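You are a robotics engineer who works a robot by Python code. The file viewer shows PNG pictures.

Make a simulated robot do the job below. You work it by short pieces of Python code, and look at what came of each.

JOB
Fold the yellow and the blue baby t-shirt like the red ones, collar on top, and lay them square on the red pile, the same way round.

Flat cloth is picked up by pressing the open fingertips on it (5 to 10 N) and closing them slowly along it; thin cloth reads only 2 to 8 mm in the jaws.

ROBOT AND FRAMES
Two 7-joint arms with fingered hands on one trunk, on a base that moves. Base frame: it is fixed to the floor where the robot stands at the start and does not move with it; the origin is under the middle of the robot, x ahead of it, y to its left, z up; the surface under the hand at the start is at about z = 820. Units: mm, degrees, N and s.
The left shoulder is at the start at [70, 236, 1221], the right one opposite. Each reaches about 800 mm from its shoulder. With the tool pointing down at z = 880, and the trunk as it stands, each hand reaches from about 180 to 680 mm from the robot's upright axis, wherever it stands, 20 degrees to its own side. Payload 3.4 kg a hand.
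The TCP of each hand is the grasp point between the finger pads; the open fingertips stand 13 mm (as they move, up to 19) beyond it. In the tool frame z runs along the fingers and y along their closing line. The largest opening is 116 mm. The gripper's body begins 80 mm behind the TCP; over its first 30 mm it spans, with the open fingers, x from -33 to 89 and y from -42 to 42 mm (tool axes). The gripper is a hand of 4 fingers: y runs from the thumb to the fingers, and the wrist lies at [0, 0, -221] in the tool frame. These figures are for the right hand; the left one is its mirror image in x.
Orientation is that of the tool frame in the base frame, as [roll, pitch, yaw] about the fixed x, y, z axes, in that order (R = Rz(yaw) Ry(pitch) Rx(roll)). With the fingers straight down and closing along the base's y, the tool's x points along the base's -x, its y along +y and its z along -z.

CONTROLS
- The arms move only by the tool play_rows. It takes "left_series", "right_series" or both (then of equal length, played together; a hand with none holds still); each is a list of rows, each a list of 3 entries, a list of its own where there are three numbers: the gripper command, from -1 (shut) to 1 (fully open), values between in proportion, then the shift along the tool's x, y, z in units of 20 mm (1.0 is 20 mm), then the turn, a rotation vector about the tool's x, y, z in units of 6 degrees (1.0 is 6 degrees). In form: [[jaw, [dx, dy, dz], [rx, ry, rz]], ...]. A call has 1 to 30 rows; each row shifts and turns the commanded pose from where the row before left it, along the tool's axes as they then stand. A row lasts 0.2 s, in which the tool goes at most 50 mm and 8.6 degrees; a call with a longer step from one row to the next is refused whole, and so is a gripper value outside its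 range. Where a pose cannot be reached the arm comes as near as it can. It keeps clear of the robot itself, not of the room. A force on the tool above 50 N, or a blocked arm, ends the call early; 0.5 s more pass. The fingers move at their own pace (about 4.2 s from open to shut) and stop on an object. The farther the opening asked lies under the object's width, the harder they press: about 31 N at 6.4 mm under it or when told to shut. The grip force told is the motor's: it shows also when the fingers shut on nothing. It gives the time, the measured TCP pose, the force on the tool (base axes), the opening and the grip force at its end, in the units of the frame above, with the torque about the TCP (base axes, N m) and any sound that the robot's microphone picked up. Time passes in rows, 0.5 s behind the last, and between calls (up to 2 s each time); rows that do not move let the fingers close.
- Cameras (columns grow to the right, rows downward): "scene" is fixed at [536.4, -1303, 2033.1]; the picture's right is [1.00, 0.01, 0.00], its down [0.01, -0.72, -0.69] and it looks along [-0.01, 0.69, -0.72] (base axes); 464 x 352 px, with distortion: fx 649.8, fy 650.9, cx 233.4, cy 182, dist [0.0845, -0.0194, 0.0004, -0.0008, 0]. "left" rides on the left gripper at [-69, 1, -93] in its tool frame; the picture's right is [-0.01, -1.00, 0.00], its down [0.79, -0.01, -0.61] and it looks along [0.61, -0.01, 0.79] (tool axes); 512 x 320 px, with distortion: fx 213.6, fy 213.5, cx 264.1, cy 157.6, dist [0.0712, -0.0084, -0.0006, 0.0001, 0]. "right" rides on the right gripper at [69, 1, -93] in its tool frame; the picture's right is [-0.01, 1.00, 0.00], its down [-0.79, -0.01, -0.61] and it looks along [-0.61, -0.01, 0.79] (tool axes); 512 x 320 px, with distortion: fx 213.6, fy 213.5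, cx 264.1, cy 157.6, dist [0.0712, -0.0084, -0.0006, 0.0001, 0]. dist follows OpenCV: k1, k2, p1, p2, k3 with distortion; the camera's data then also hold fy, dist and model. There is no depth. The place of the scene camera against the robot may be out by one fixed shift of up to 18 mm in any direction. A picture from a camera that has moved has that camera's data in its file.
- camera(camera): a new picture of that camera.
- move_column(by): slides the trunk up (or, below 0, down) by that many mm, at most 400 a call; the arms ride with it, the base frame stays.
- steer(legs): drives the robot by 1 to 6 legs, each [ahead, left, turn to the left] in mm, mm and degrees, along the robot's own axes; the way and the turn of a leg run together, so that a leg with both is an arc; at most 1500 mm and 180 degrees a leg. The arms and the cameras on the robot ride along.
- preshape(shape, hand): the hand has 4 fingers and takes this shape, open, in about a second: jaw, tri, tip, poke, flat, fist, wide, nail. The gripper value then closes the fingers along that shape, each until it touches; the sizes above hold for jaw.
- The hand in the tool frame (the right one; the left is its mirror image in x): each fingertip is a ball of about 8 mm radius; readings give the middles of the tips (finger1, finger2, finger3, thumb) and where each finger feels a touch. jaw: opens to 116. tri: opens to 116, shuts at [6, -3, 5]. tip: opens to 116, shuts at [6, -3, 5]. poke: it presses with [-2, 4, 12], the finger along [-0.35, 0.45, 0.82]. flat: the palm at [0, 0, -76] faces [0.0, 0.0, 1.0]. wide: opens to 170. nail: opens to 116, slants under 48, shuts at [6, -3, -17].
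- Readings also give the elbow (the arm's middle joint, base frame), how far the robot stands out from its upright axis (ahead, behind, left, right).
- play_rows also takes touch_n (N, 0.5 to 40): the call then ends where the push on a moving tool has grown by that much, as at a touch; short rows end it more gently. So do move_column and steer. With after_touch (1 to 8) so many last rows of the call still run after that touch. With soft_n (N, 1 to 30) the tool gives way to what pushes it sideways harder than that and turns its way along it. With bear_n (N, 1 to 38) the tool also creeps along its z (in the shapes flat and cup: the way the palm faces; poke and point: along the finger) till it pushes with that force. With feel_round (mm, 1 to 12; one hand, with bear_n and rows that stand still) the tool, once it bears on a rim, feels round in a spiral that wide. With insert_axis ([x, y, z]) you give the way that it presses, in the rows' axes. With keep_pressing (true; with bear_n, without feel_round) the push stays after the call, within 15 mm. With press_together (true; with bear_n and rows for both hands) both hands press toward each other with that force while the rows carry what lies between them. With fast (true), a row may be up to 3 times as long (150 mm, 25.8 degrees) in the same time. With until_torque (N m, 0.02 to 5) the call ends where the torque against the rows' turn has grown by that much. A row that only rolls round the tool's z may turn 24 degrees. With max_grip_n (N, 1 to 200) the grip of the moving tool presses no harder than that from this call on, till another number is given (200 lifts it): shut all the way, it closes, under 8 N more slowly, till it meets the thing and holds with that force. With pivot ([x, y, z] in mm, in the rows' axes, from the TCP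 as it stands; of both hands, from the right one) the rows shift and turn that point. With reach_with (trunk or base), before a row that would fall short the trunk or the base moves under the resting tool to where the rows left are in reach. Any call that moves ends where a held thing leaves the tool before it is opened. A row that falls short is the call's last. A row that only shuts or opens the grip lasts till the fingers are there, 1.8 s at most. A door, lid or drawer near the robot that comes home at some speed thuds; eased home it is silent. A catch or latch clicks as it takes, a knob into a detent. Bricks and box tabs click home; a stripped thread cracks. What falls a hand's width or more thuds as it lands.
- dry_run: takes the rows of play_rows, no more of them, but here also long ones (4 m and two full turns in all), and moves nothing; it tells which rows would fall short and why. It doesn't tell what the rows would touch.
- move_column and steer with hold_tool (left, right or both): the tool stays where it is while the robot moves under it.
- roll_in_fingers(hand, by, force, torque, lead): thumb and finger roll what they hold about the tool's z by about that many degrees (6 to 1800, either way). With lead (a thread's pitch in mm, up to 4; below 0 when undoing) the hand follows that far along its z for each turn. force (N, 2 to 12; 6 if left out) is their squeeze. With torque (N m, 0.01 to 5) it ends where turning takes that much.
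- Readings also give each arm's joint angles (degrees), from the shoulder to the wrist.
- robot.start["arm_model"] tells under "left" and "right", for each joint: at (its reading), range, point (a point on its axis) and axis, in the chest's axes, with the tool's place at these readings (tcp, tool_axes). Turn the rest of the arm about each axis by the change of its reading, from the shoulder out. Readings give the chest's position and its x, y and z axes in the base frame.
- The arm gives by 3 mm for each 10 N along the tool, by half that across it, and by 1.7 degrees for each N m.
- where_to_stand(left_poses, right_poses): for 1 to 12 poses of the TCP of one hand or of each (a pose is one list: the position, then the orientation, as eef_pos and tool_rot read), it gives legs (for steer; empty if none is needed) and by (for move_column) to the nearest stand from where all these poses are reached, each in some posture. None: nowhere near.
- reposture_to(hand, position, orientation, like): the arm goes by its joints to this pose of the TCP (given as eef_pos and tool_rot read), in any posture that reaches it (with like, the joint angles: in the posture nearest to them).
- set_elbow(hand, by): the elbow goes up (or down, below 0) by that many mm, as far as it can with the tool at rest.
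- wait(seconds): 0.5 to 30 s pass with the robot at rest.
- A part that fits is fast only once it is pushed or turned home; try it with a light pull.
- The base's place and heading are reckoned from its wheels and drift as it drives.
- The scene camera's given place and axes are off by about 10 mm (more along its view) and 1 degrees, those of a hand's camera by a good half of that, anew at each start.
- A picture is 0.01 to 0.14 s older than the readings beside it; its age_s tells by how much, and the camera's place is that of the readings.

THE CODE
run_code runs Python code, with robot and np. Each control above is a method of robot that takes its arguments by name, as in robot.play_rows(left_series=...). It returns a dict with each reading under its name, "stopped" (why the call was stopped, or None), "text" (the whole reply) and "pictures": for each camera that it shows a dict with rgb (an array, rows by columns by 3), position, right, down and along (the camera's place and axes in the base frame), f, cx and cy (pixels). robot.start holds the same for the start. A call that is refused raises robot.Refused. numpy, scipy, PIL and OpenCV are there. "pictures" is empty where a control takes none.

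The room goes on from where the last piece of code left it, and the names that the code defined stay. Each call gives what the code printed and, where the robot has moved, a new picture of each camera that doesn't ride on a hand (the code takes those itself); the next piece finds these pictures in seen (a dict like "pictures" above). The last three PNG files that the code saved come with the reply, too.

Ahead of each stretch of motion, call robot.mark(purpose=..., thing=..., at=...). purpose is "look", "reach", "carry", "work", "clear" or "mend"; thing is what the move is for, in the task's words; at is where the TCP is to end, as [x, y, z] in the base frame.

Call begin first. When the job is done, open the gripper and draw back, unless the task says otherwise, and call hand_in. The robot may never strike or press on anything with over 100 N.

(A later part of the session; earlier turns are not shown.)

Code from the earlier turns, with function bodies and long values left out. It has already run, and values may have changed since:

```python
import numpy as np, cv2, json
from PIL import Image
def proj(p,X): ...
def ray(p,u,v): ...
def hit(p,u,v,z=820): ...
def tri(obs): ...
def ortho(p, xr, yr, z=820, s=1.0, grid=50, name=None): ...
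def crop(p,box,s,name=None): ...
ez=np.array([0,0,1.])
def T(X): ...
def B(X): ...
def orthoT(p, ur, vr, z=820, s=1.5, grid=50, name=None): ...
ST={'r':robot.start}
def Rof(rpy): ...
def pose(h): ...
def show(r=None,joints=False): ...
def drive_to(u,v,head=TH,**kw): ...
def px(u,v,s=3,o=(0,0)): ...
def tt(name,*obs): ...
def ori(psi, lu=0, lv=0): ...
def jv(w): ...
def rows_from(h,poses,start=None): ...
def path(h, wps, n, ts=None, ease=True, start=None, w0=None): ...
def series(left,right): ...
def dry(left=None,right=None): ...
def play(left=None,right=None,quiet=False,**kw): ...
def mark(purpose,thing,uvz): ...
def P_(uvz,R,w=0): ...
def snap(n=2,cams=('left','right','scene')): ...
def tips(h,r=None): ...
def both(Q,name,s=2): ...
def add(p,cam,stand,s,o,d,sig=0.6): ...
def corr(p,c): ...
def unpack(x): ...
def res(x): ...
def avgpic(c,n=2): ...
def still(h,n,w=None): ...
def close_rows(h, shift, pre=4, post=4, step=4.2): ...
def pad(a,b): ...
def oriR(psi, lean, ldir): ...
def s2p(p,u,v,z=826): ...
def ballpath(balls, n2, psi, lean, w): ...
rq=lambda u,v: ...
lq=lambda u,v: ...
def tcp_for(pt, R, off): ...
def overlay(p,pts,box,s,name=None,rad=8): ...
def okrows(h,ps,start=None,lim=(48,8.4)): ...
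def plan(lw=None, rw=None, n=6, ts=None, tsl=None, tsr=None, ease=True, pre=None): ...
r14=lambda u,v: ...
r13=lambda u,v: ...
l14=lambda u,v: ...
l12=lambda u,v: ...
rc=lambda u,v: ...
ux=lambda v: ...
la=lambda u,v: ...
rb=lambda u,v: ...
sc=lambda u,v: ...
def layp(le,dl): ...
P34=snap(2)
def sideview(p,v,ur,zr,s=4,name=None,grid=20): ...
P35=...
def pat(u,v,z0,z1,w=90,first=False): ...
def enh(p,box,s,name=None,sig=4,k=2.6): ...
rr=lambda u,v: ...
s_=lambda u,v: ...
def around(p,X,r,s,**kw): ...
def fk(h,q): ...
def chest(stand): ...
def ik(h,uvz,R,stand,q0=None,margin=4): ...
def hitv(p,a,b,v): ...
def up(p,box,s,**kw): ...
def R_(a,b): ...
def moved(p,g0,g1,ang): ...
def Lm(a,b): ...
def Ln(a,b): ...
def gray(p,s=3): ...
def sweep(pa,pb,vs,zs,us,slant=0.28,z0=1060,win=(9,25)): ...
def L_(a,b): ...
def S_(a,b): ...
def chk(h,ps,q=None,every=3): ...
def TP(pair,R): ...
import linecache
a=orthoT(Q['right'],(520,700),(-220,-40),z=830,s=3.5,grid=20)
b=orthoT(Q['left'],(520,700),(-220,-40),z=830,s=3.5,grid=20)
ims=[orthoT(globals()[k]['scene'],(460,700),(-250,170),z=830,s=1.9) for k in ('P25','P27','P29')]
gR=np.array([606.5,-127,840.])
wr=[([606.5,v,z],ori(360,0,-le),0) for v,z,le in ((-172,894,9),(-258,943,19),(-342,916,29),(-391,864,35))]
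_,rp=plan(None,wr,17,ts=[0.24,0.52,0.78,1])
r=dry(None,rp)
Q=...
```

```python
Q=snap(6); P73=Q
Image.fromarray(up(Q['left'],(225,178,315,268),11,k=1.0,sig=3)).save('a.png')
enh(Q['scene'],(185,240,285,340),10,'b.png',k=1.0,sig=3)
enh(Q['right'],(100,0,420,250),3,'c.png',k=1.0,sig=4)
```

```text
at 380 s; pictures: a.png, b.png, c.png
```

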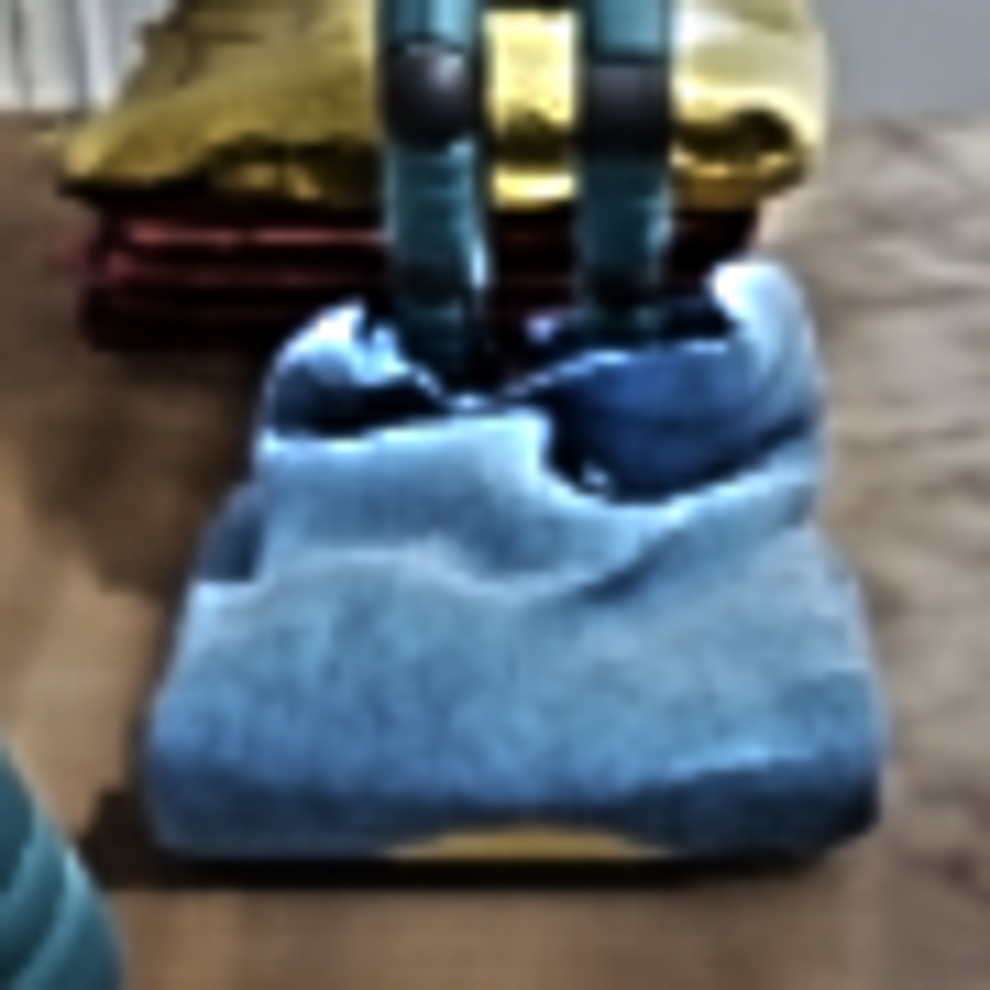

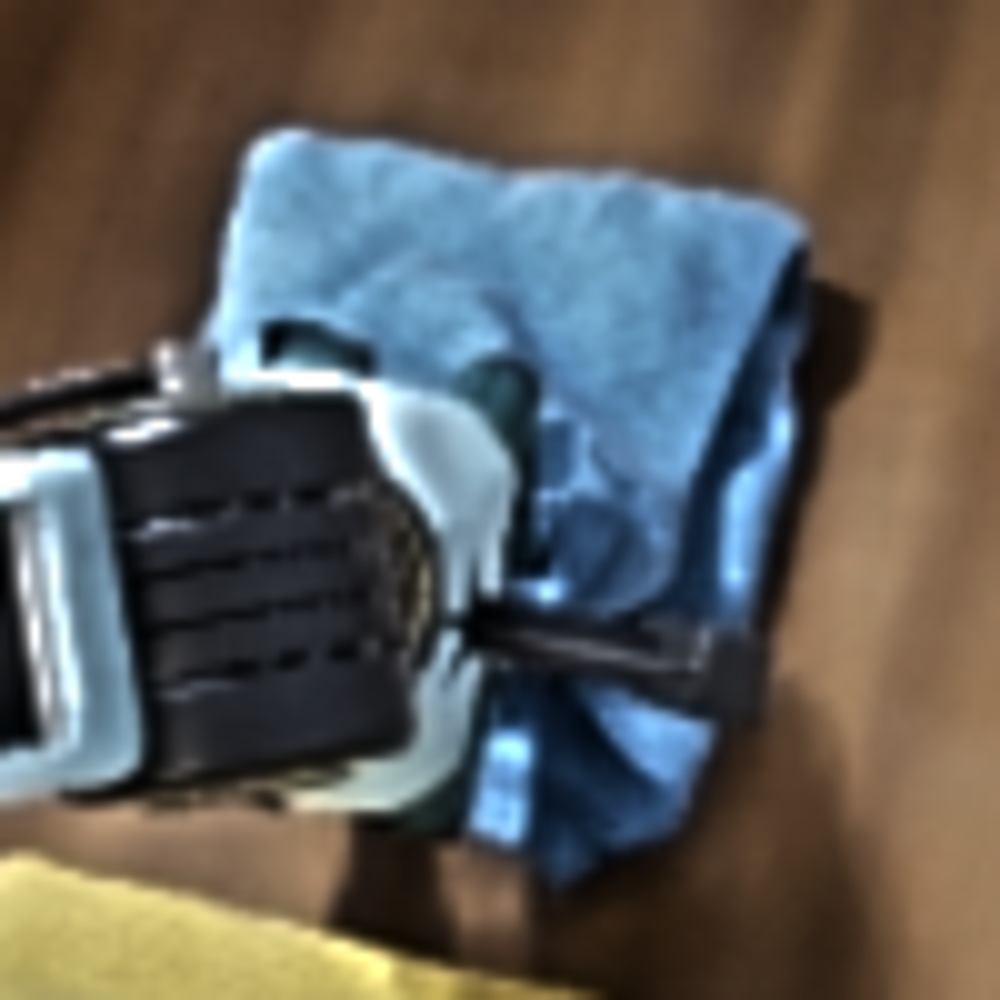

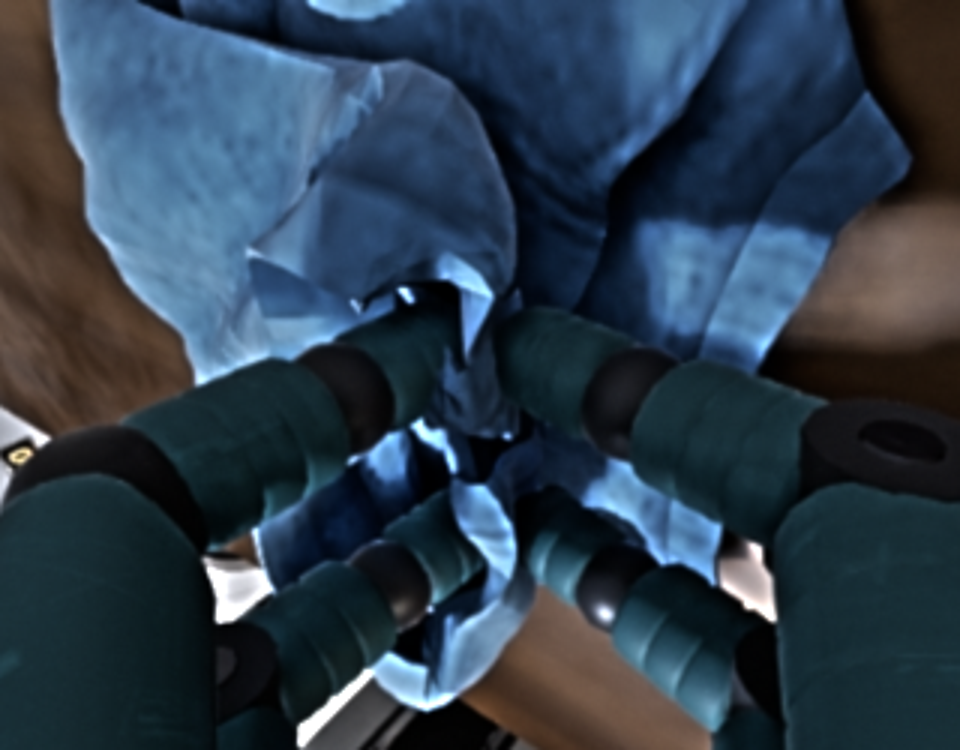

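```python
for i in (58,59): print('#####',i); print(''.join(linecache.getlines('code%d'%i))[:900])
pr=T(pose('right')[0])
mark('clear','blue baby t-shirt, hem',pr+[0,-22,50])
r0=path('right',[(pr+[0,-10,1],ori(360,0,-33),0)],3)
r0+=path('right',[(pr+[0,-14,9],ori(360,0,-31),22)],5,ease=False,start=r0[-1][:2],w0=0)
_,rp=plan(None,[(pr+[0,-24,48],ori(360,0,-20),26),((604,-335,945),ori(360,0,2),32),((603,-262,905),ori(360,0,20),34)],11,ts=[0.3,0.65,1],pre=(None,r0))
play(None,rp)
Q=snap(3); P74=Q; both(Q,'a.png'); orthoT(Q['scene'],(490,720),(-470,-160),z=835,s=3,name='b.png'); orthoT(Q['right'],(490,720),(-470,-160),z=840,s=3,grid=20,name='c.png');
```

```text
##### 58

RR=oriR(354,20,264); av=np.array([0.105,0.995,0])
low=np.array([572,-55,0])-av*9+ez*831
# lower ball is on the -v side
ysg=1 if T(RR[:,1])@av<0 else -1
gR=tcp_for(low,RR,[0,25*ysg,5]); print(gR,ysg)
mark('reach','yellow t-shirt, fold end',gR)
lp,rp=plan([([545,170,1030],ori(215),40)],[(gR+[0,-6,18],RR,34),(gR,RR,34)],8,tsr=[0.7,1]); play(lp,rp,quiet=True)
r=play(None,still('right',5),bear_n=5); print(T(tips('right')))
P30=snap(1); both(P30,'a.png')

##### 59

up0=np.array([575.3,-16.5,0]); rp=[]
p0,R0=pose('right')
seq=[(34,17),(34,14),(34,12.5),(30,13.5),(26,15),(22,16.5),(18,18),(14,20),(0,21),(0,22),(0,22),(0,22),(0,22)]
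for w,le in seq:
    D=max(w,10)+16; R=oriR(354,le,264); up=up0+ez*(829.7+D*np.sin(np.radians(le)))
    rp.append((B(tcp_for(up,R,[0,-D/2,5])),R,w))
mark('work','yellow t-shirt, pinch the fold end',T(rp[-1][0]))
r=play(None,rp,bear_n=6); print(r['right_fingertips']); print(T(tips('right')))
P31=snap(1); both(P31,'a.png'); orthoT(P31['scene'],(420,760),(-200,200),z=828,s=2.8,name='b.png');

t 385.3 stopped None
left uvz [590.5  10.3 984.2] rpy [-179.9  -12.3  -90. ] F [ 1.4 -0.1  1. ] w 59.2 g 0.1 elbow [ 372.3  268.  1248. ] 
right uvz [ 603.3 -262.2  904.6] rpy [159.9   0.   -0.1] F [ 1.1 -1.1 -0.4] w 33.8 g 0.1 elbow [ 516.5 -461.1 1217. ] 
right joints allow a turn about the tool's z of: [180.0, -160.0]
at 385 s; pictures: scene, a.png, b.png, c.png
```

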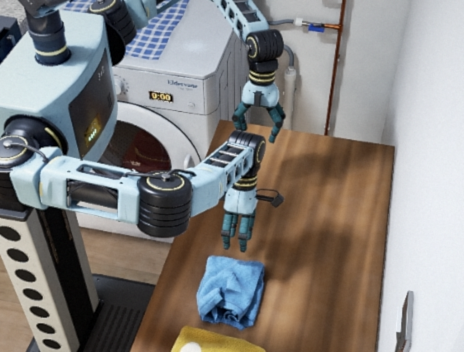

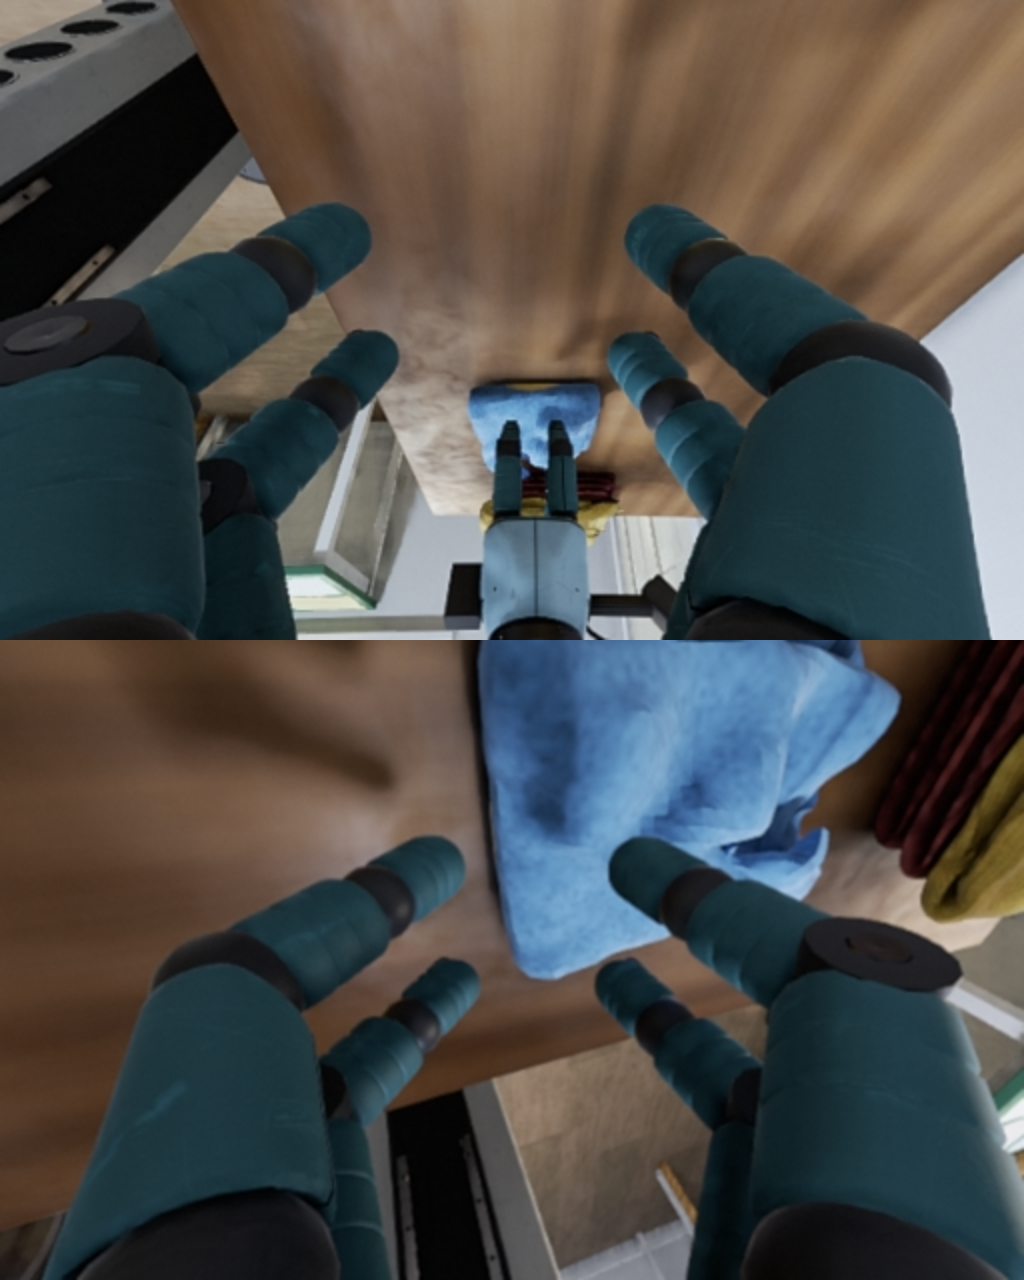

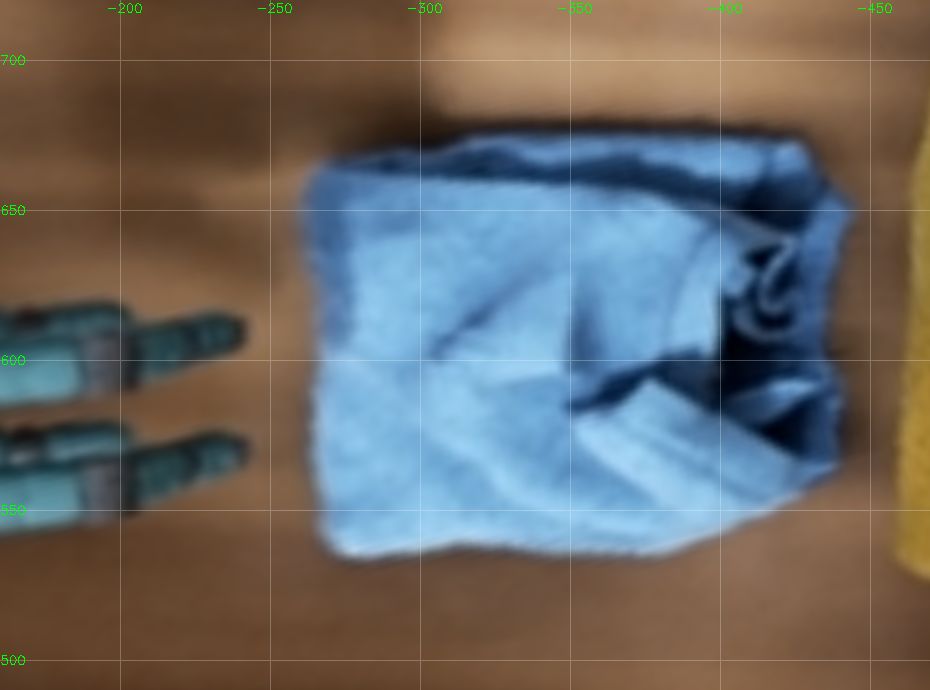

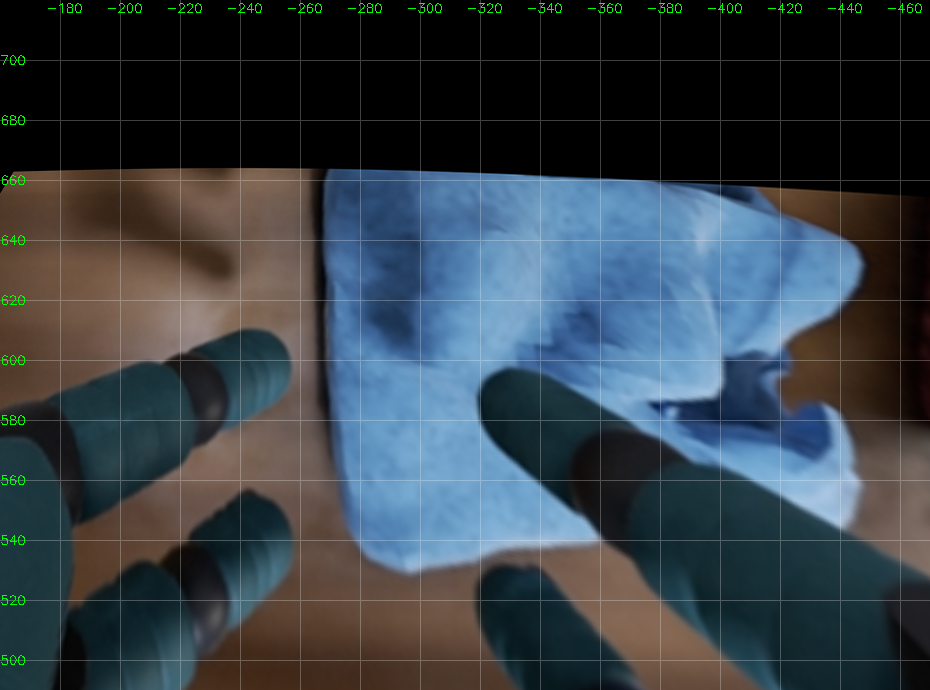

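```python
PS=361.5; RR=oriR(PS,20,PS+90); av=np.array([np.cos(np.radians(PS-90)),np.sin(np.radians(PS-90)),0])
low=np.array([603.5,-270,0])-av*9+ez*831
ysg=1 if T(RR[:,1])@av<0 else -1
gR=tcp_for(low,RR,[0,25*ysg,5]); print(gR,ysg)
mark('reach','blue baby t-shirt, fold end',gR)
_,rp=plan(None,[(gR+[0,6,18],RR,34),(gR,RR,34)],6,tsr=[0.65,1]); play(None,rp,quiet=True)
r=play(None,still('right',5),bear_n=5); tp=T(tips('right')); print(tp)
Q=snap(1); P75=Q; both(Q,'a.png')
```

```text
[ 603.8 -282.8  844.2] -1
right joints allow a turn about the tool's z of: [200.0, -160.0]
t 389.0 stopped None
left uvz [590.3  10.3 984.2] rpy [-179.9  -12.3  -90.1] F [ 1.3 -0.1  1.3] w 59.2 g 0.1 elbow [ 372.6  267.1 1248. ] 
right uvz [ 604.3 -283.6  841.7] rpy [160.2  -0.3   1.7] F [1.3 0.1 4.7] w 34.6 g 0.0 elbow [ 513.2 -469.  1187. ] 
right joints allow a turn about the tool's z of: [190.0, -160.0]
[[ 623.9 -308.2  846.2]
 [ 586.  -309.3  845.6]
 [ 584.9 -263.   830.4]
 [ 621.6 -261.6  829.4]]
at 389 s; pictures: scene, a.png
```

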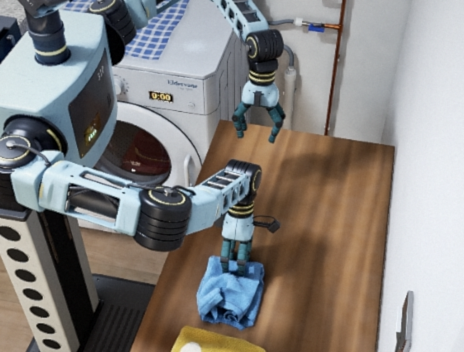

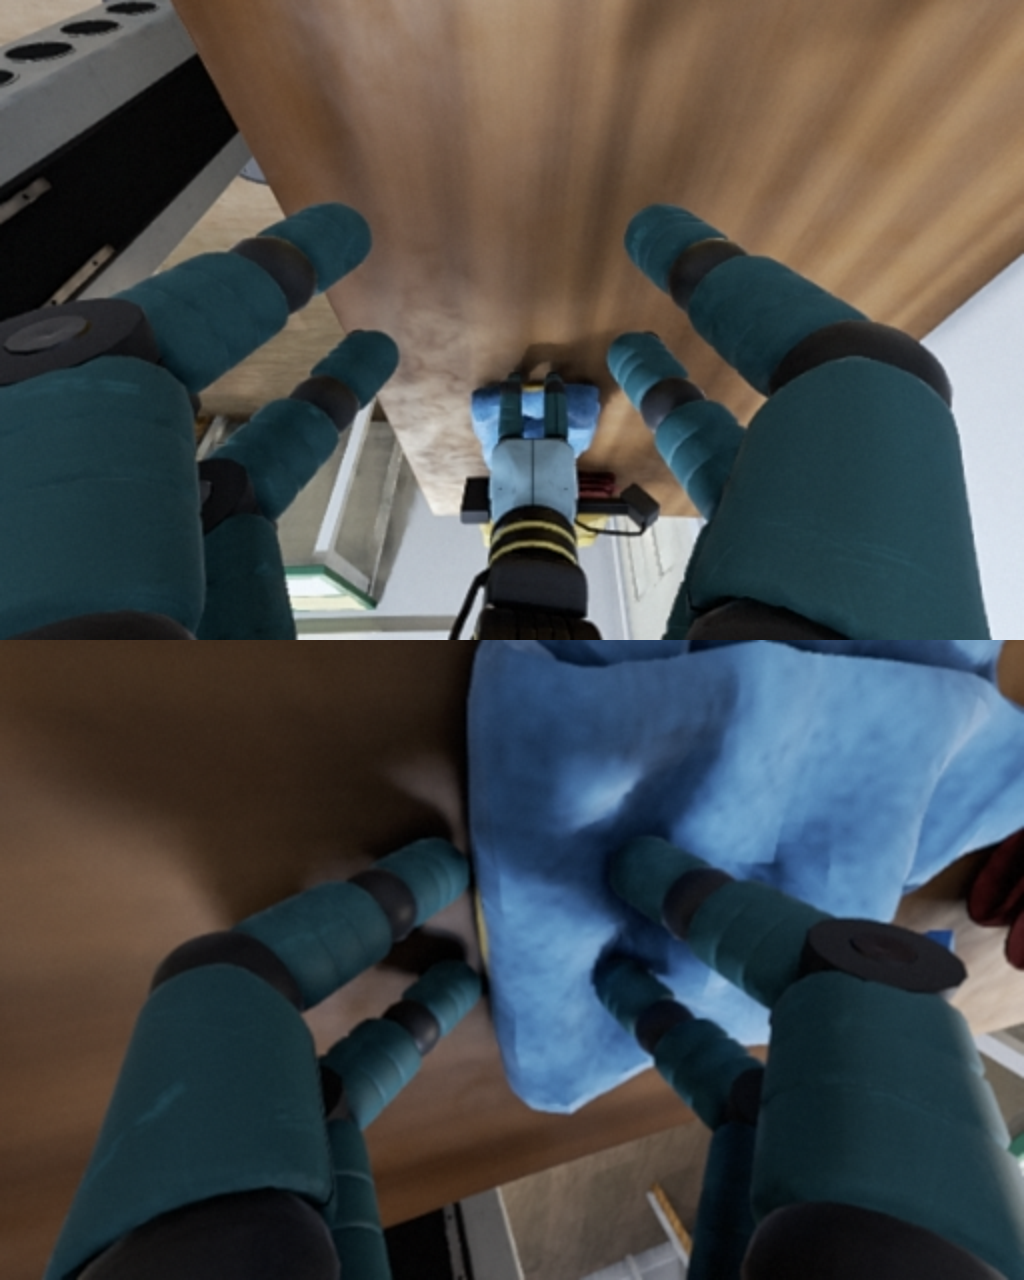

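```python
up0=np.array([604.9,-308.8,0]); rp=[]
seq=[(34,17),(34,14),(34,12.5),(30,13.5),(26,15),(22,16.5),(18,18),(14,20),(0,21),(0,22),(0,22),(0,22),(0,22)]
for w,le in seq:
    D=max(w,10)+16; R=oriR(PS,le,PS+90); up_=up0+ez*(829.7+D*np.sin(np.radians(le)))
    rp.append((B(tcp_for(up_,R,[0,D/2,5])),R,w))
mark('reach','blue baby t-shirt, pinch the fold end',T(rp[-1][0]))
r=play(None,rp,bear_n=6); print(r['right_fingertips']); print(T(tips('right')))
Q=snap(1); P76=Q; both(Q,'a.png'); orthoT(Q['scene'],(490,720),(-470,-160),z=835,s=3,name='b.png');
```

```text
t 392.0 stopped None
left uvz [590.1  10.4 984.3] rpy [-179.9  -12.3  -90. ] F [ 1.1 -0.3  1.3] w 59.2 g 0.0 elbow [ 372.6  267.1 1248. ] 
right uvz [ 603.9 -295.3  837.3] rpy [157.7   0.2   1.5] F [0.9 0.5 4.6] w 16.6 g 31.5 elbow [ 512.9 -468.  1185. ] 
right joints allow a turn about the tool's z of: [190.0, -160.0]
[[19.0, 7.9, 1.5], [-19.0, 9.8, 1.4], [-18.8, -8.8, 1.5], [18.7, -9.2, 0.1]]
[[ 623.1 -302.7  838.8]
 [ 585.2 -305.4  839.8]
 [ 584.9 -288.2  832.6]
 [ 622.4 -286.4  833.7]]
at 392 s; pictures: scene, a.png, b.png
```

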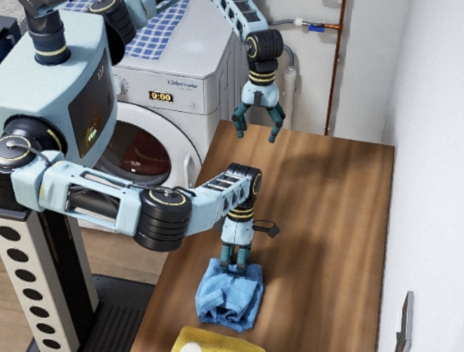

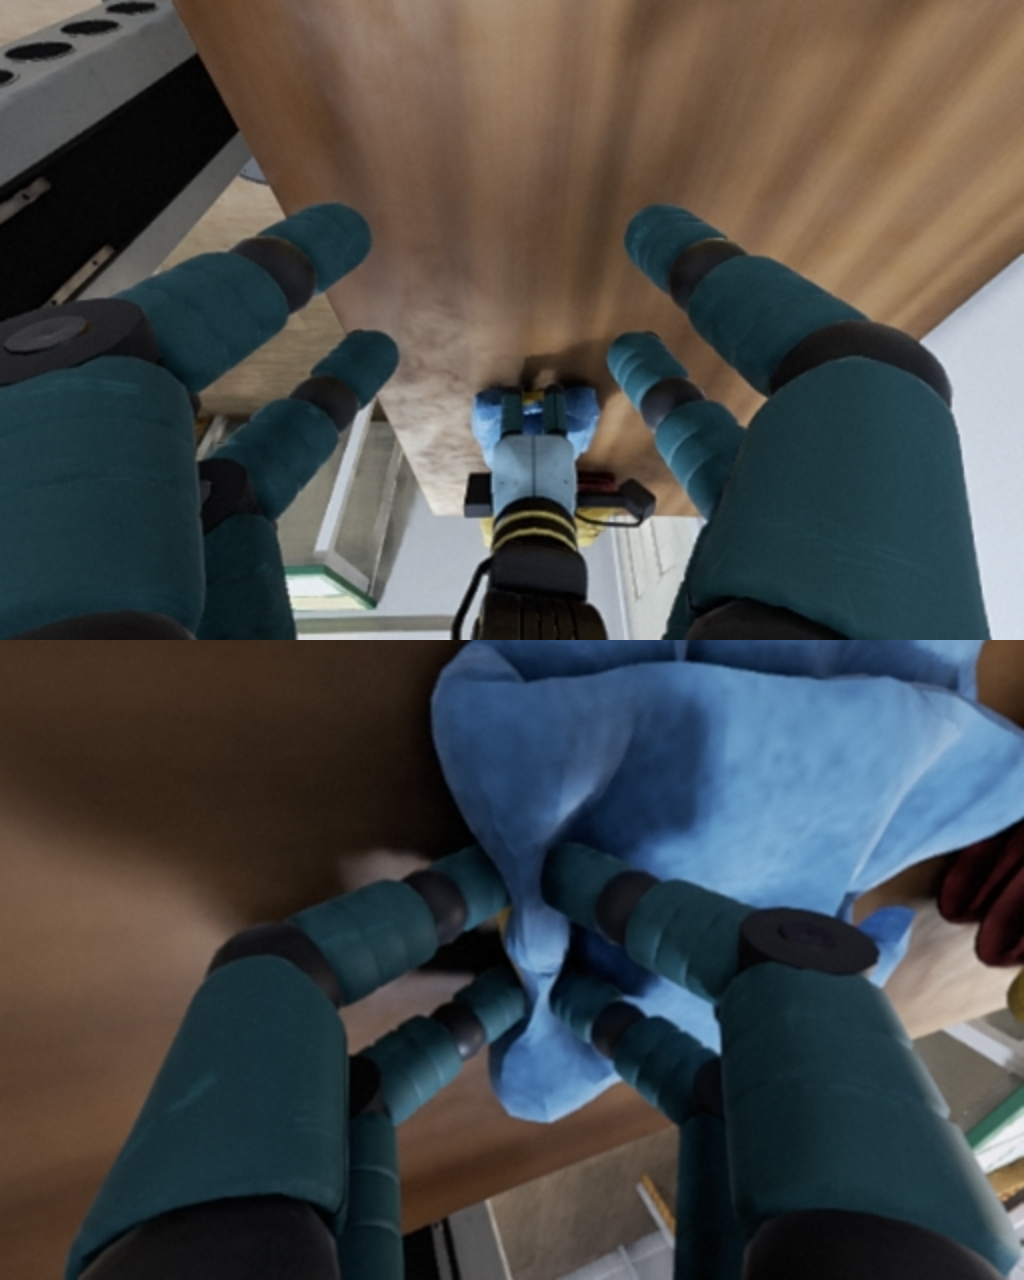

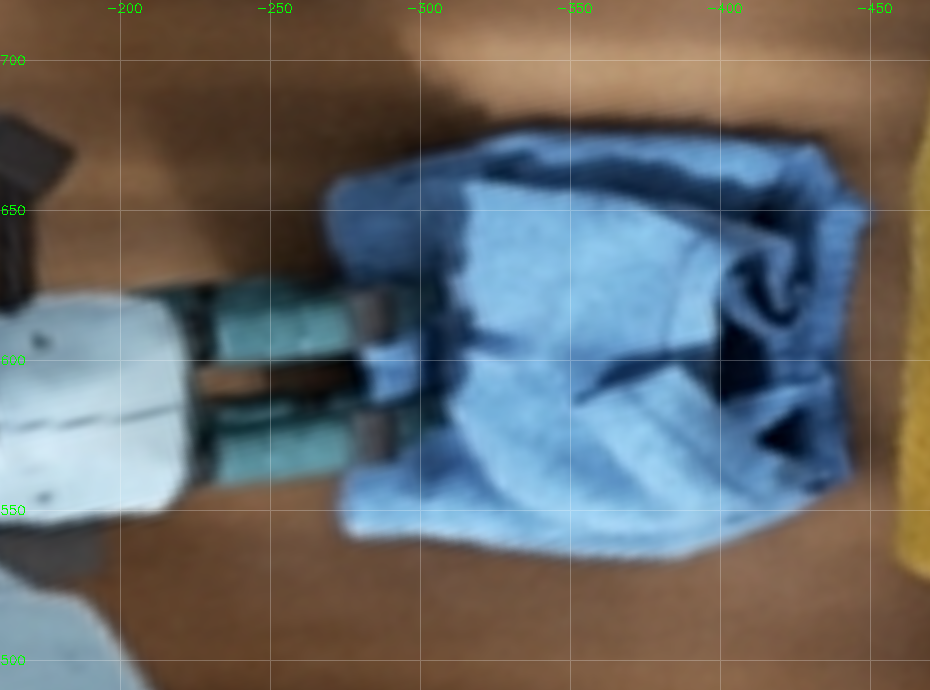

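```python
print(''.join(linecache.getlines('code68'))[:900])
st=(170.5,-207.5,0.45,1221)
wr=[((604,-306,900),oriR(PS,20,PS+90),0),((604,-335,985),oriR(PS,8,PS+90),0),((608,-345,1062),ori(352),0),((655,-450,1092),ori(310,-8,0),0),((700,-566,1075),oriR(266.4,28,176.4),0)]
_,rp=plan(None,wr,26,ts=[0.16,0.32,0.47,0.72,1]); print(len(rp))
q=chk('right',rp,every=9)
chk('right',[P_((690,-565,1015),oriR(266.4,30,176.4)),P_((585,-559,960),oriR(266.4,34,176.4)),P_((562,-558,903),oriR(266.4,36,176.4))],q,every=1)
mark('carry','blue baby t-shirt to the red pile',wr[-1][0])
play(None,rp)
```

```text
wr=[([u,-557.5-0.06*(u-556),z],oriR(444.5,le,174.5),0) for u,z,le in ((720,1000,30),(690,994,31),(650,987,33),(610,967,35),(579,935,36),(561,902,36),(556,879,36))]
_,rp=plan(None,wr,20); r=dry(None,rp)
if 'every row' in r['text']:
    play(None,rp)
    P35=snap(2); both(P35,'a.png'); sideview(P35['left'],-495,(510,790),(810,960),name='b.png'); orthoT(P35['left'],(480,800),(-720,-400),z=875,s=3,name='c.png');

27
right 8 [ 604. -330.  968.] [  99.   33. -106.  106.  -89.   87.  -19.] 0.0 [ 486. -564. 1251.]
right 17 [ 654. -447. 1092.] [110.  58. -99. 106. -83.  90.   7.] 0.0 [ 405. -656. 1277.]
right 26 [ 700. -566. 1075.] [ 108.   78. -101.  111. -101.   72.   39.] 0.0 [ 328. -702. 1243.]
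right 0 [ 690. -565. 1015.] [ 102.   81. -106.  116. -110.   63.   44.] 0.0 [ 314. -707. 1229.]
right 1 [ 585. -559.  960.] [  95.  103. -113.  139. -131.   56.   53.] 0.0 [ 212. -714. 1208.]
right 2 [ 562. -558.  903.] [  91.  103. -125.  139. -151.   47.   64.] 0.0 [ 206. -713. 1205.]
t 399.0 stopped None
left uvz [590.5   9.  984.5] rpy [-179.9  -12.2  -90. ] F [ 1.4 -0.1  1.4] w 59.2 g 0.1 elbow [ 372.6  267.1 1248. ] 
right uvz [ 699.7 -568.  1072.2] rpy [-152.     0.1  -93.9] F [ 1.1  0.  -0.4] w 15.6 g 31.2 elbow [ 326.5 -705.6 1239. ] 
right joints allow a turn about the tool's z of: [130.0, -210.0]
at 399 s; pictures: scene
```

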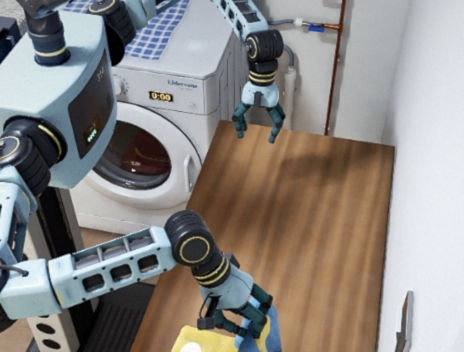

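```python
Q=snap(6); P77=Q; both(Q,'a.png')
a=sideview(Q['left'],-520,(510,800),(810,1090),s=3.2); b=sideview(P34['left'],-520,(510,800),(810,1090),s=3.2)
Image.fromarray(np.hstack([a,b])).save('b.png')
crop(Q['scene'],(170,270,310,352),7,'c.png')
```

```text
at 411 s; pictures: a.png, b.png, c.png
```

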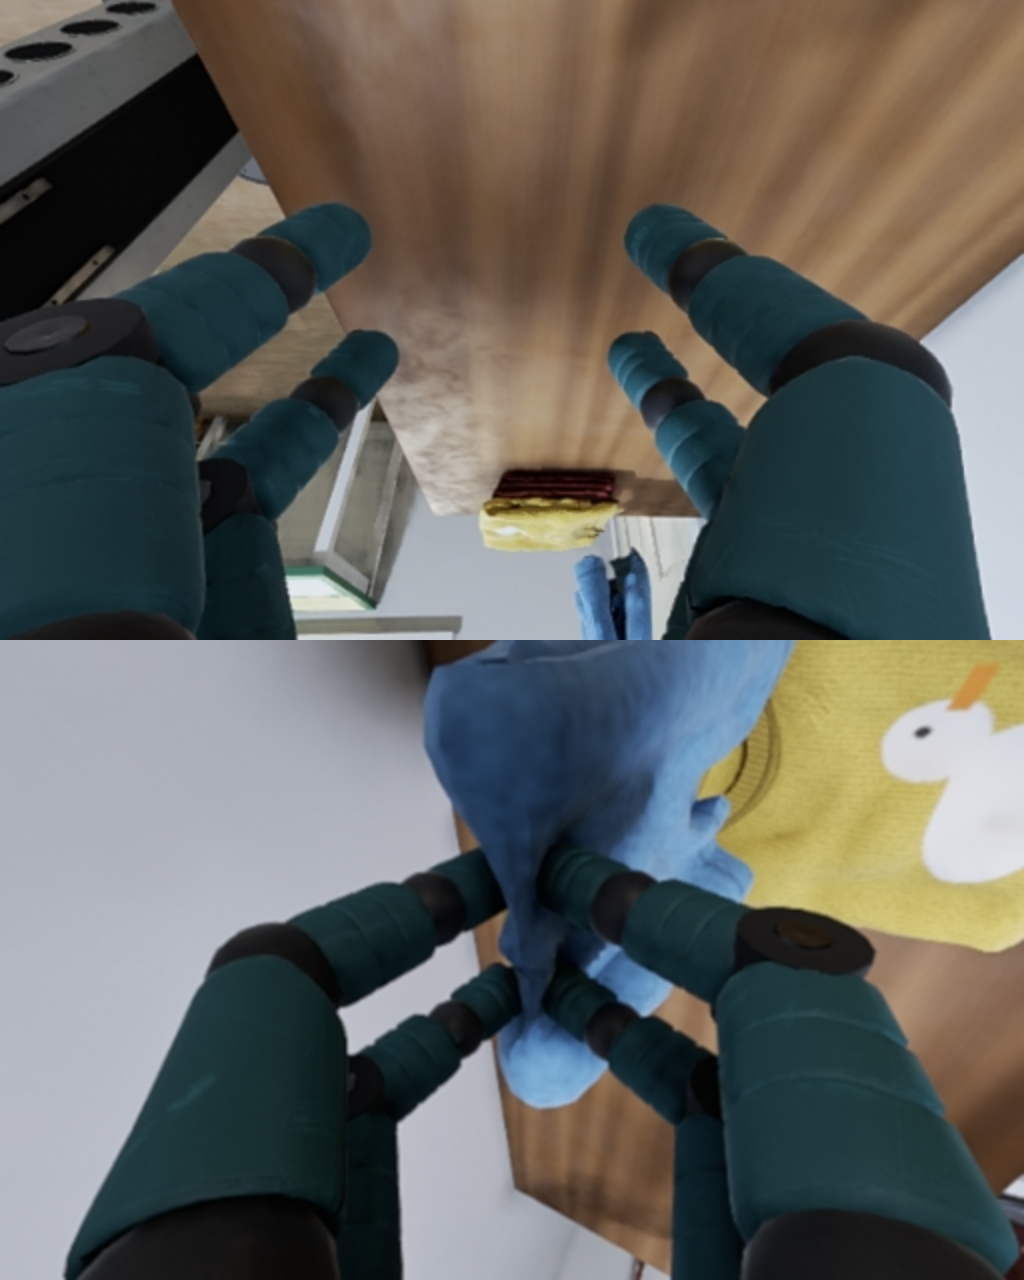

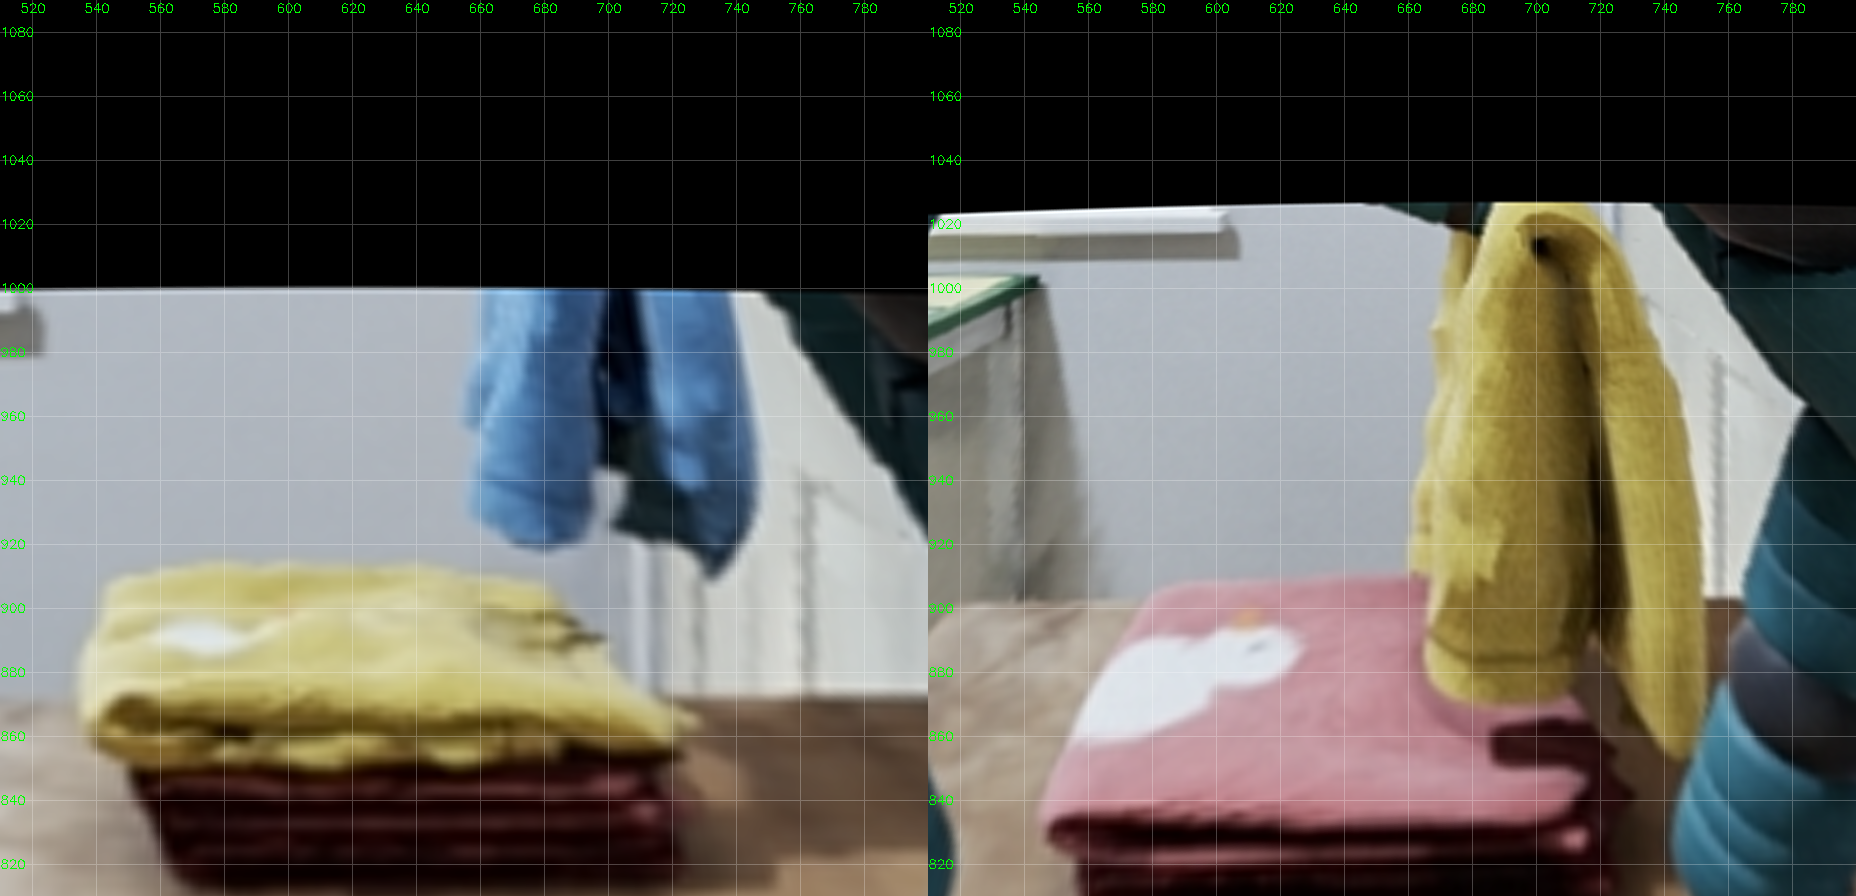

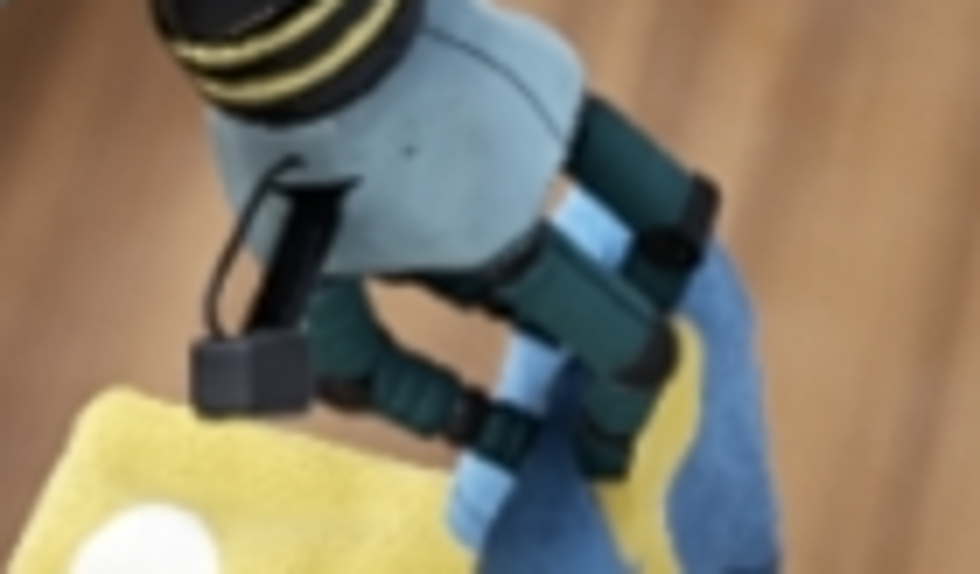

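```python
wr=[([u,-557.5-0.06*(u-556),z],oriR(266.4,le,176.4),0) for u,z,le in ((722,1045,28),(729,1021,29),(696,1013,30),(655,1007,31),(614,990,32),(583,960,33),(565,928,33),(561,906,33))]
_,rp=plan(None,wr,23); r=dry(None,rp)
if 'every row' in r['text']:
    mark('carry','blue baby t-shirt onto the pile',wr[-1][0])
    play(None,rp); print(ST['r']['right_joint angles'])
    Q=snap(4); P78=Q; both(Q,'a.png')
    a=sideview(Q['left'],-500,(510,780),(810,970),s=3.4); b=sideview(P35['left'],-500,(510,780),(810,970),s=3.4)
    Image.fromarray(np.hstack([a,b])).save('b.png'); crop(Q['scene'],(150,270,310,352),7,'c.png')
```

```text
right_series 23 max step 17.888395172859287 0.5104147545753148
every row is in reach
right fingertips at the last pose, as now bent (base frame): [[415.0, -684.0, 903.0], [425.0, -647.0, 901.0], [440.0, -651.0, 910.0], [430.0, -687.0, 911.0]]
t 418.6 stopped None
left uvz [590.5   9.  984.5] rpy [-179.9  -12.2  -90. ] F [ 1.2 -0.1  1.5] w 59.2 g 0.2 elbow [ 372.6  267.1 1248. ] 
right uvz [ 561.  -557.7  906.7] rpy [-147.1    0.   -93.7] F [ 1.6 -0.   0.3] w 15.6 g 31.3 elbow [ 212.2 -716.9 1208. ] 
right joints allow a turn about the tool's z of: [120.0, -240.0]
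[89.7, 101.6, -120.8, 138.7, -144.8, 49.7, 61.1]
at 421 s; pictures: scene, a.png, b.png, c.png
```

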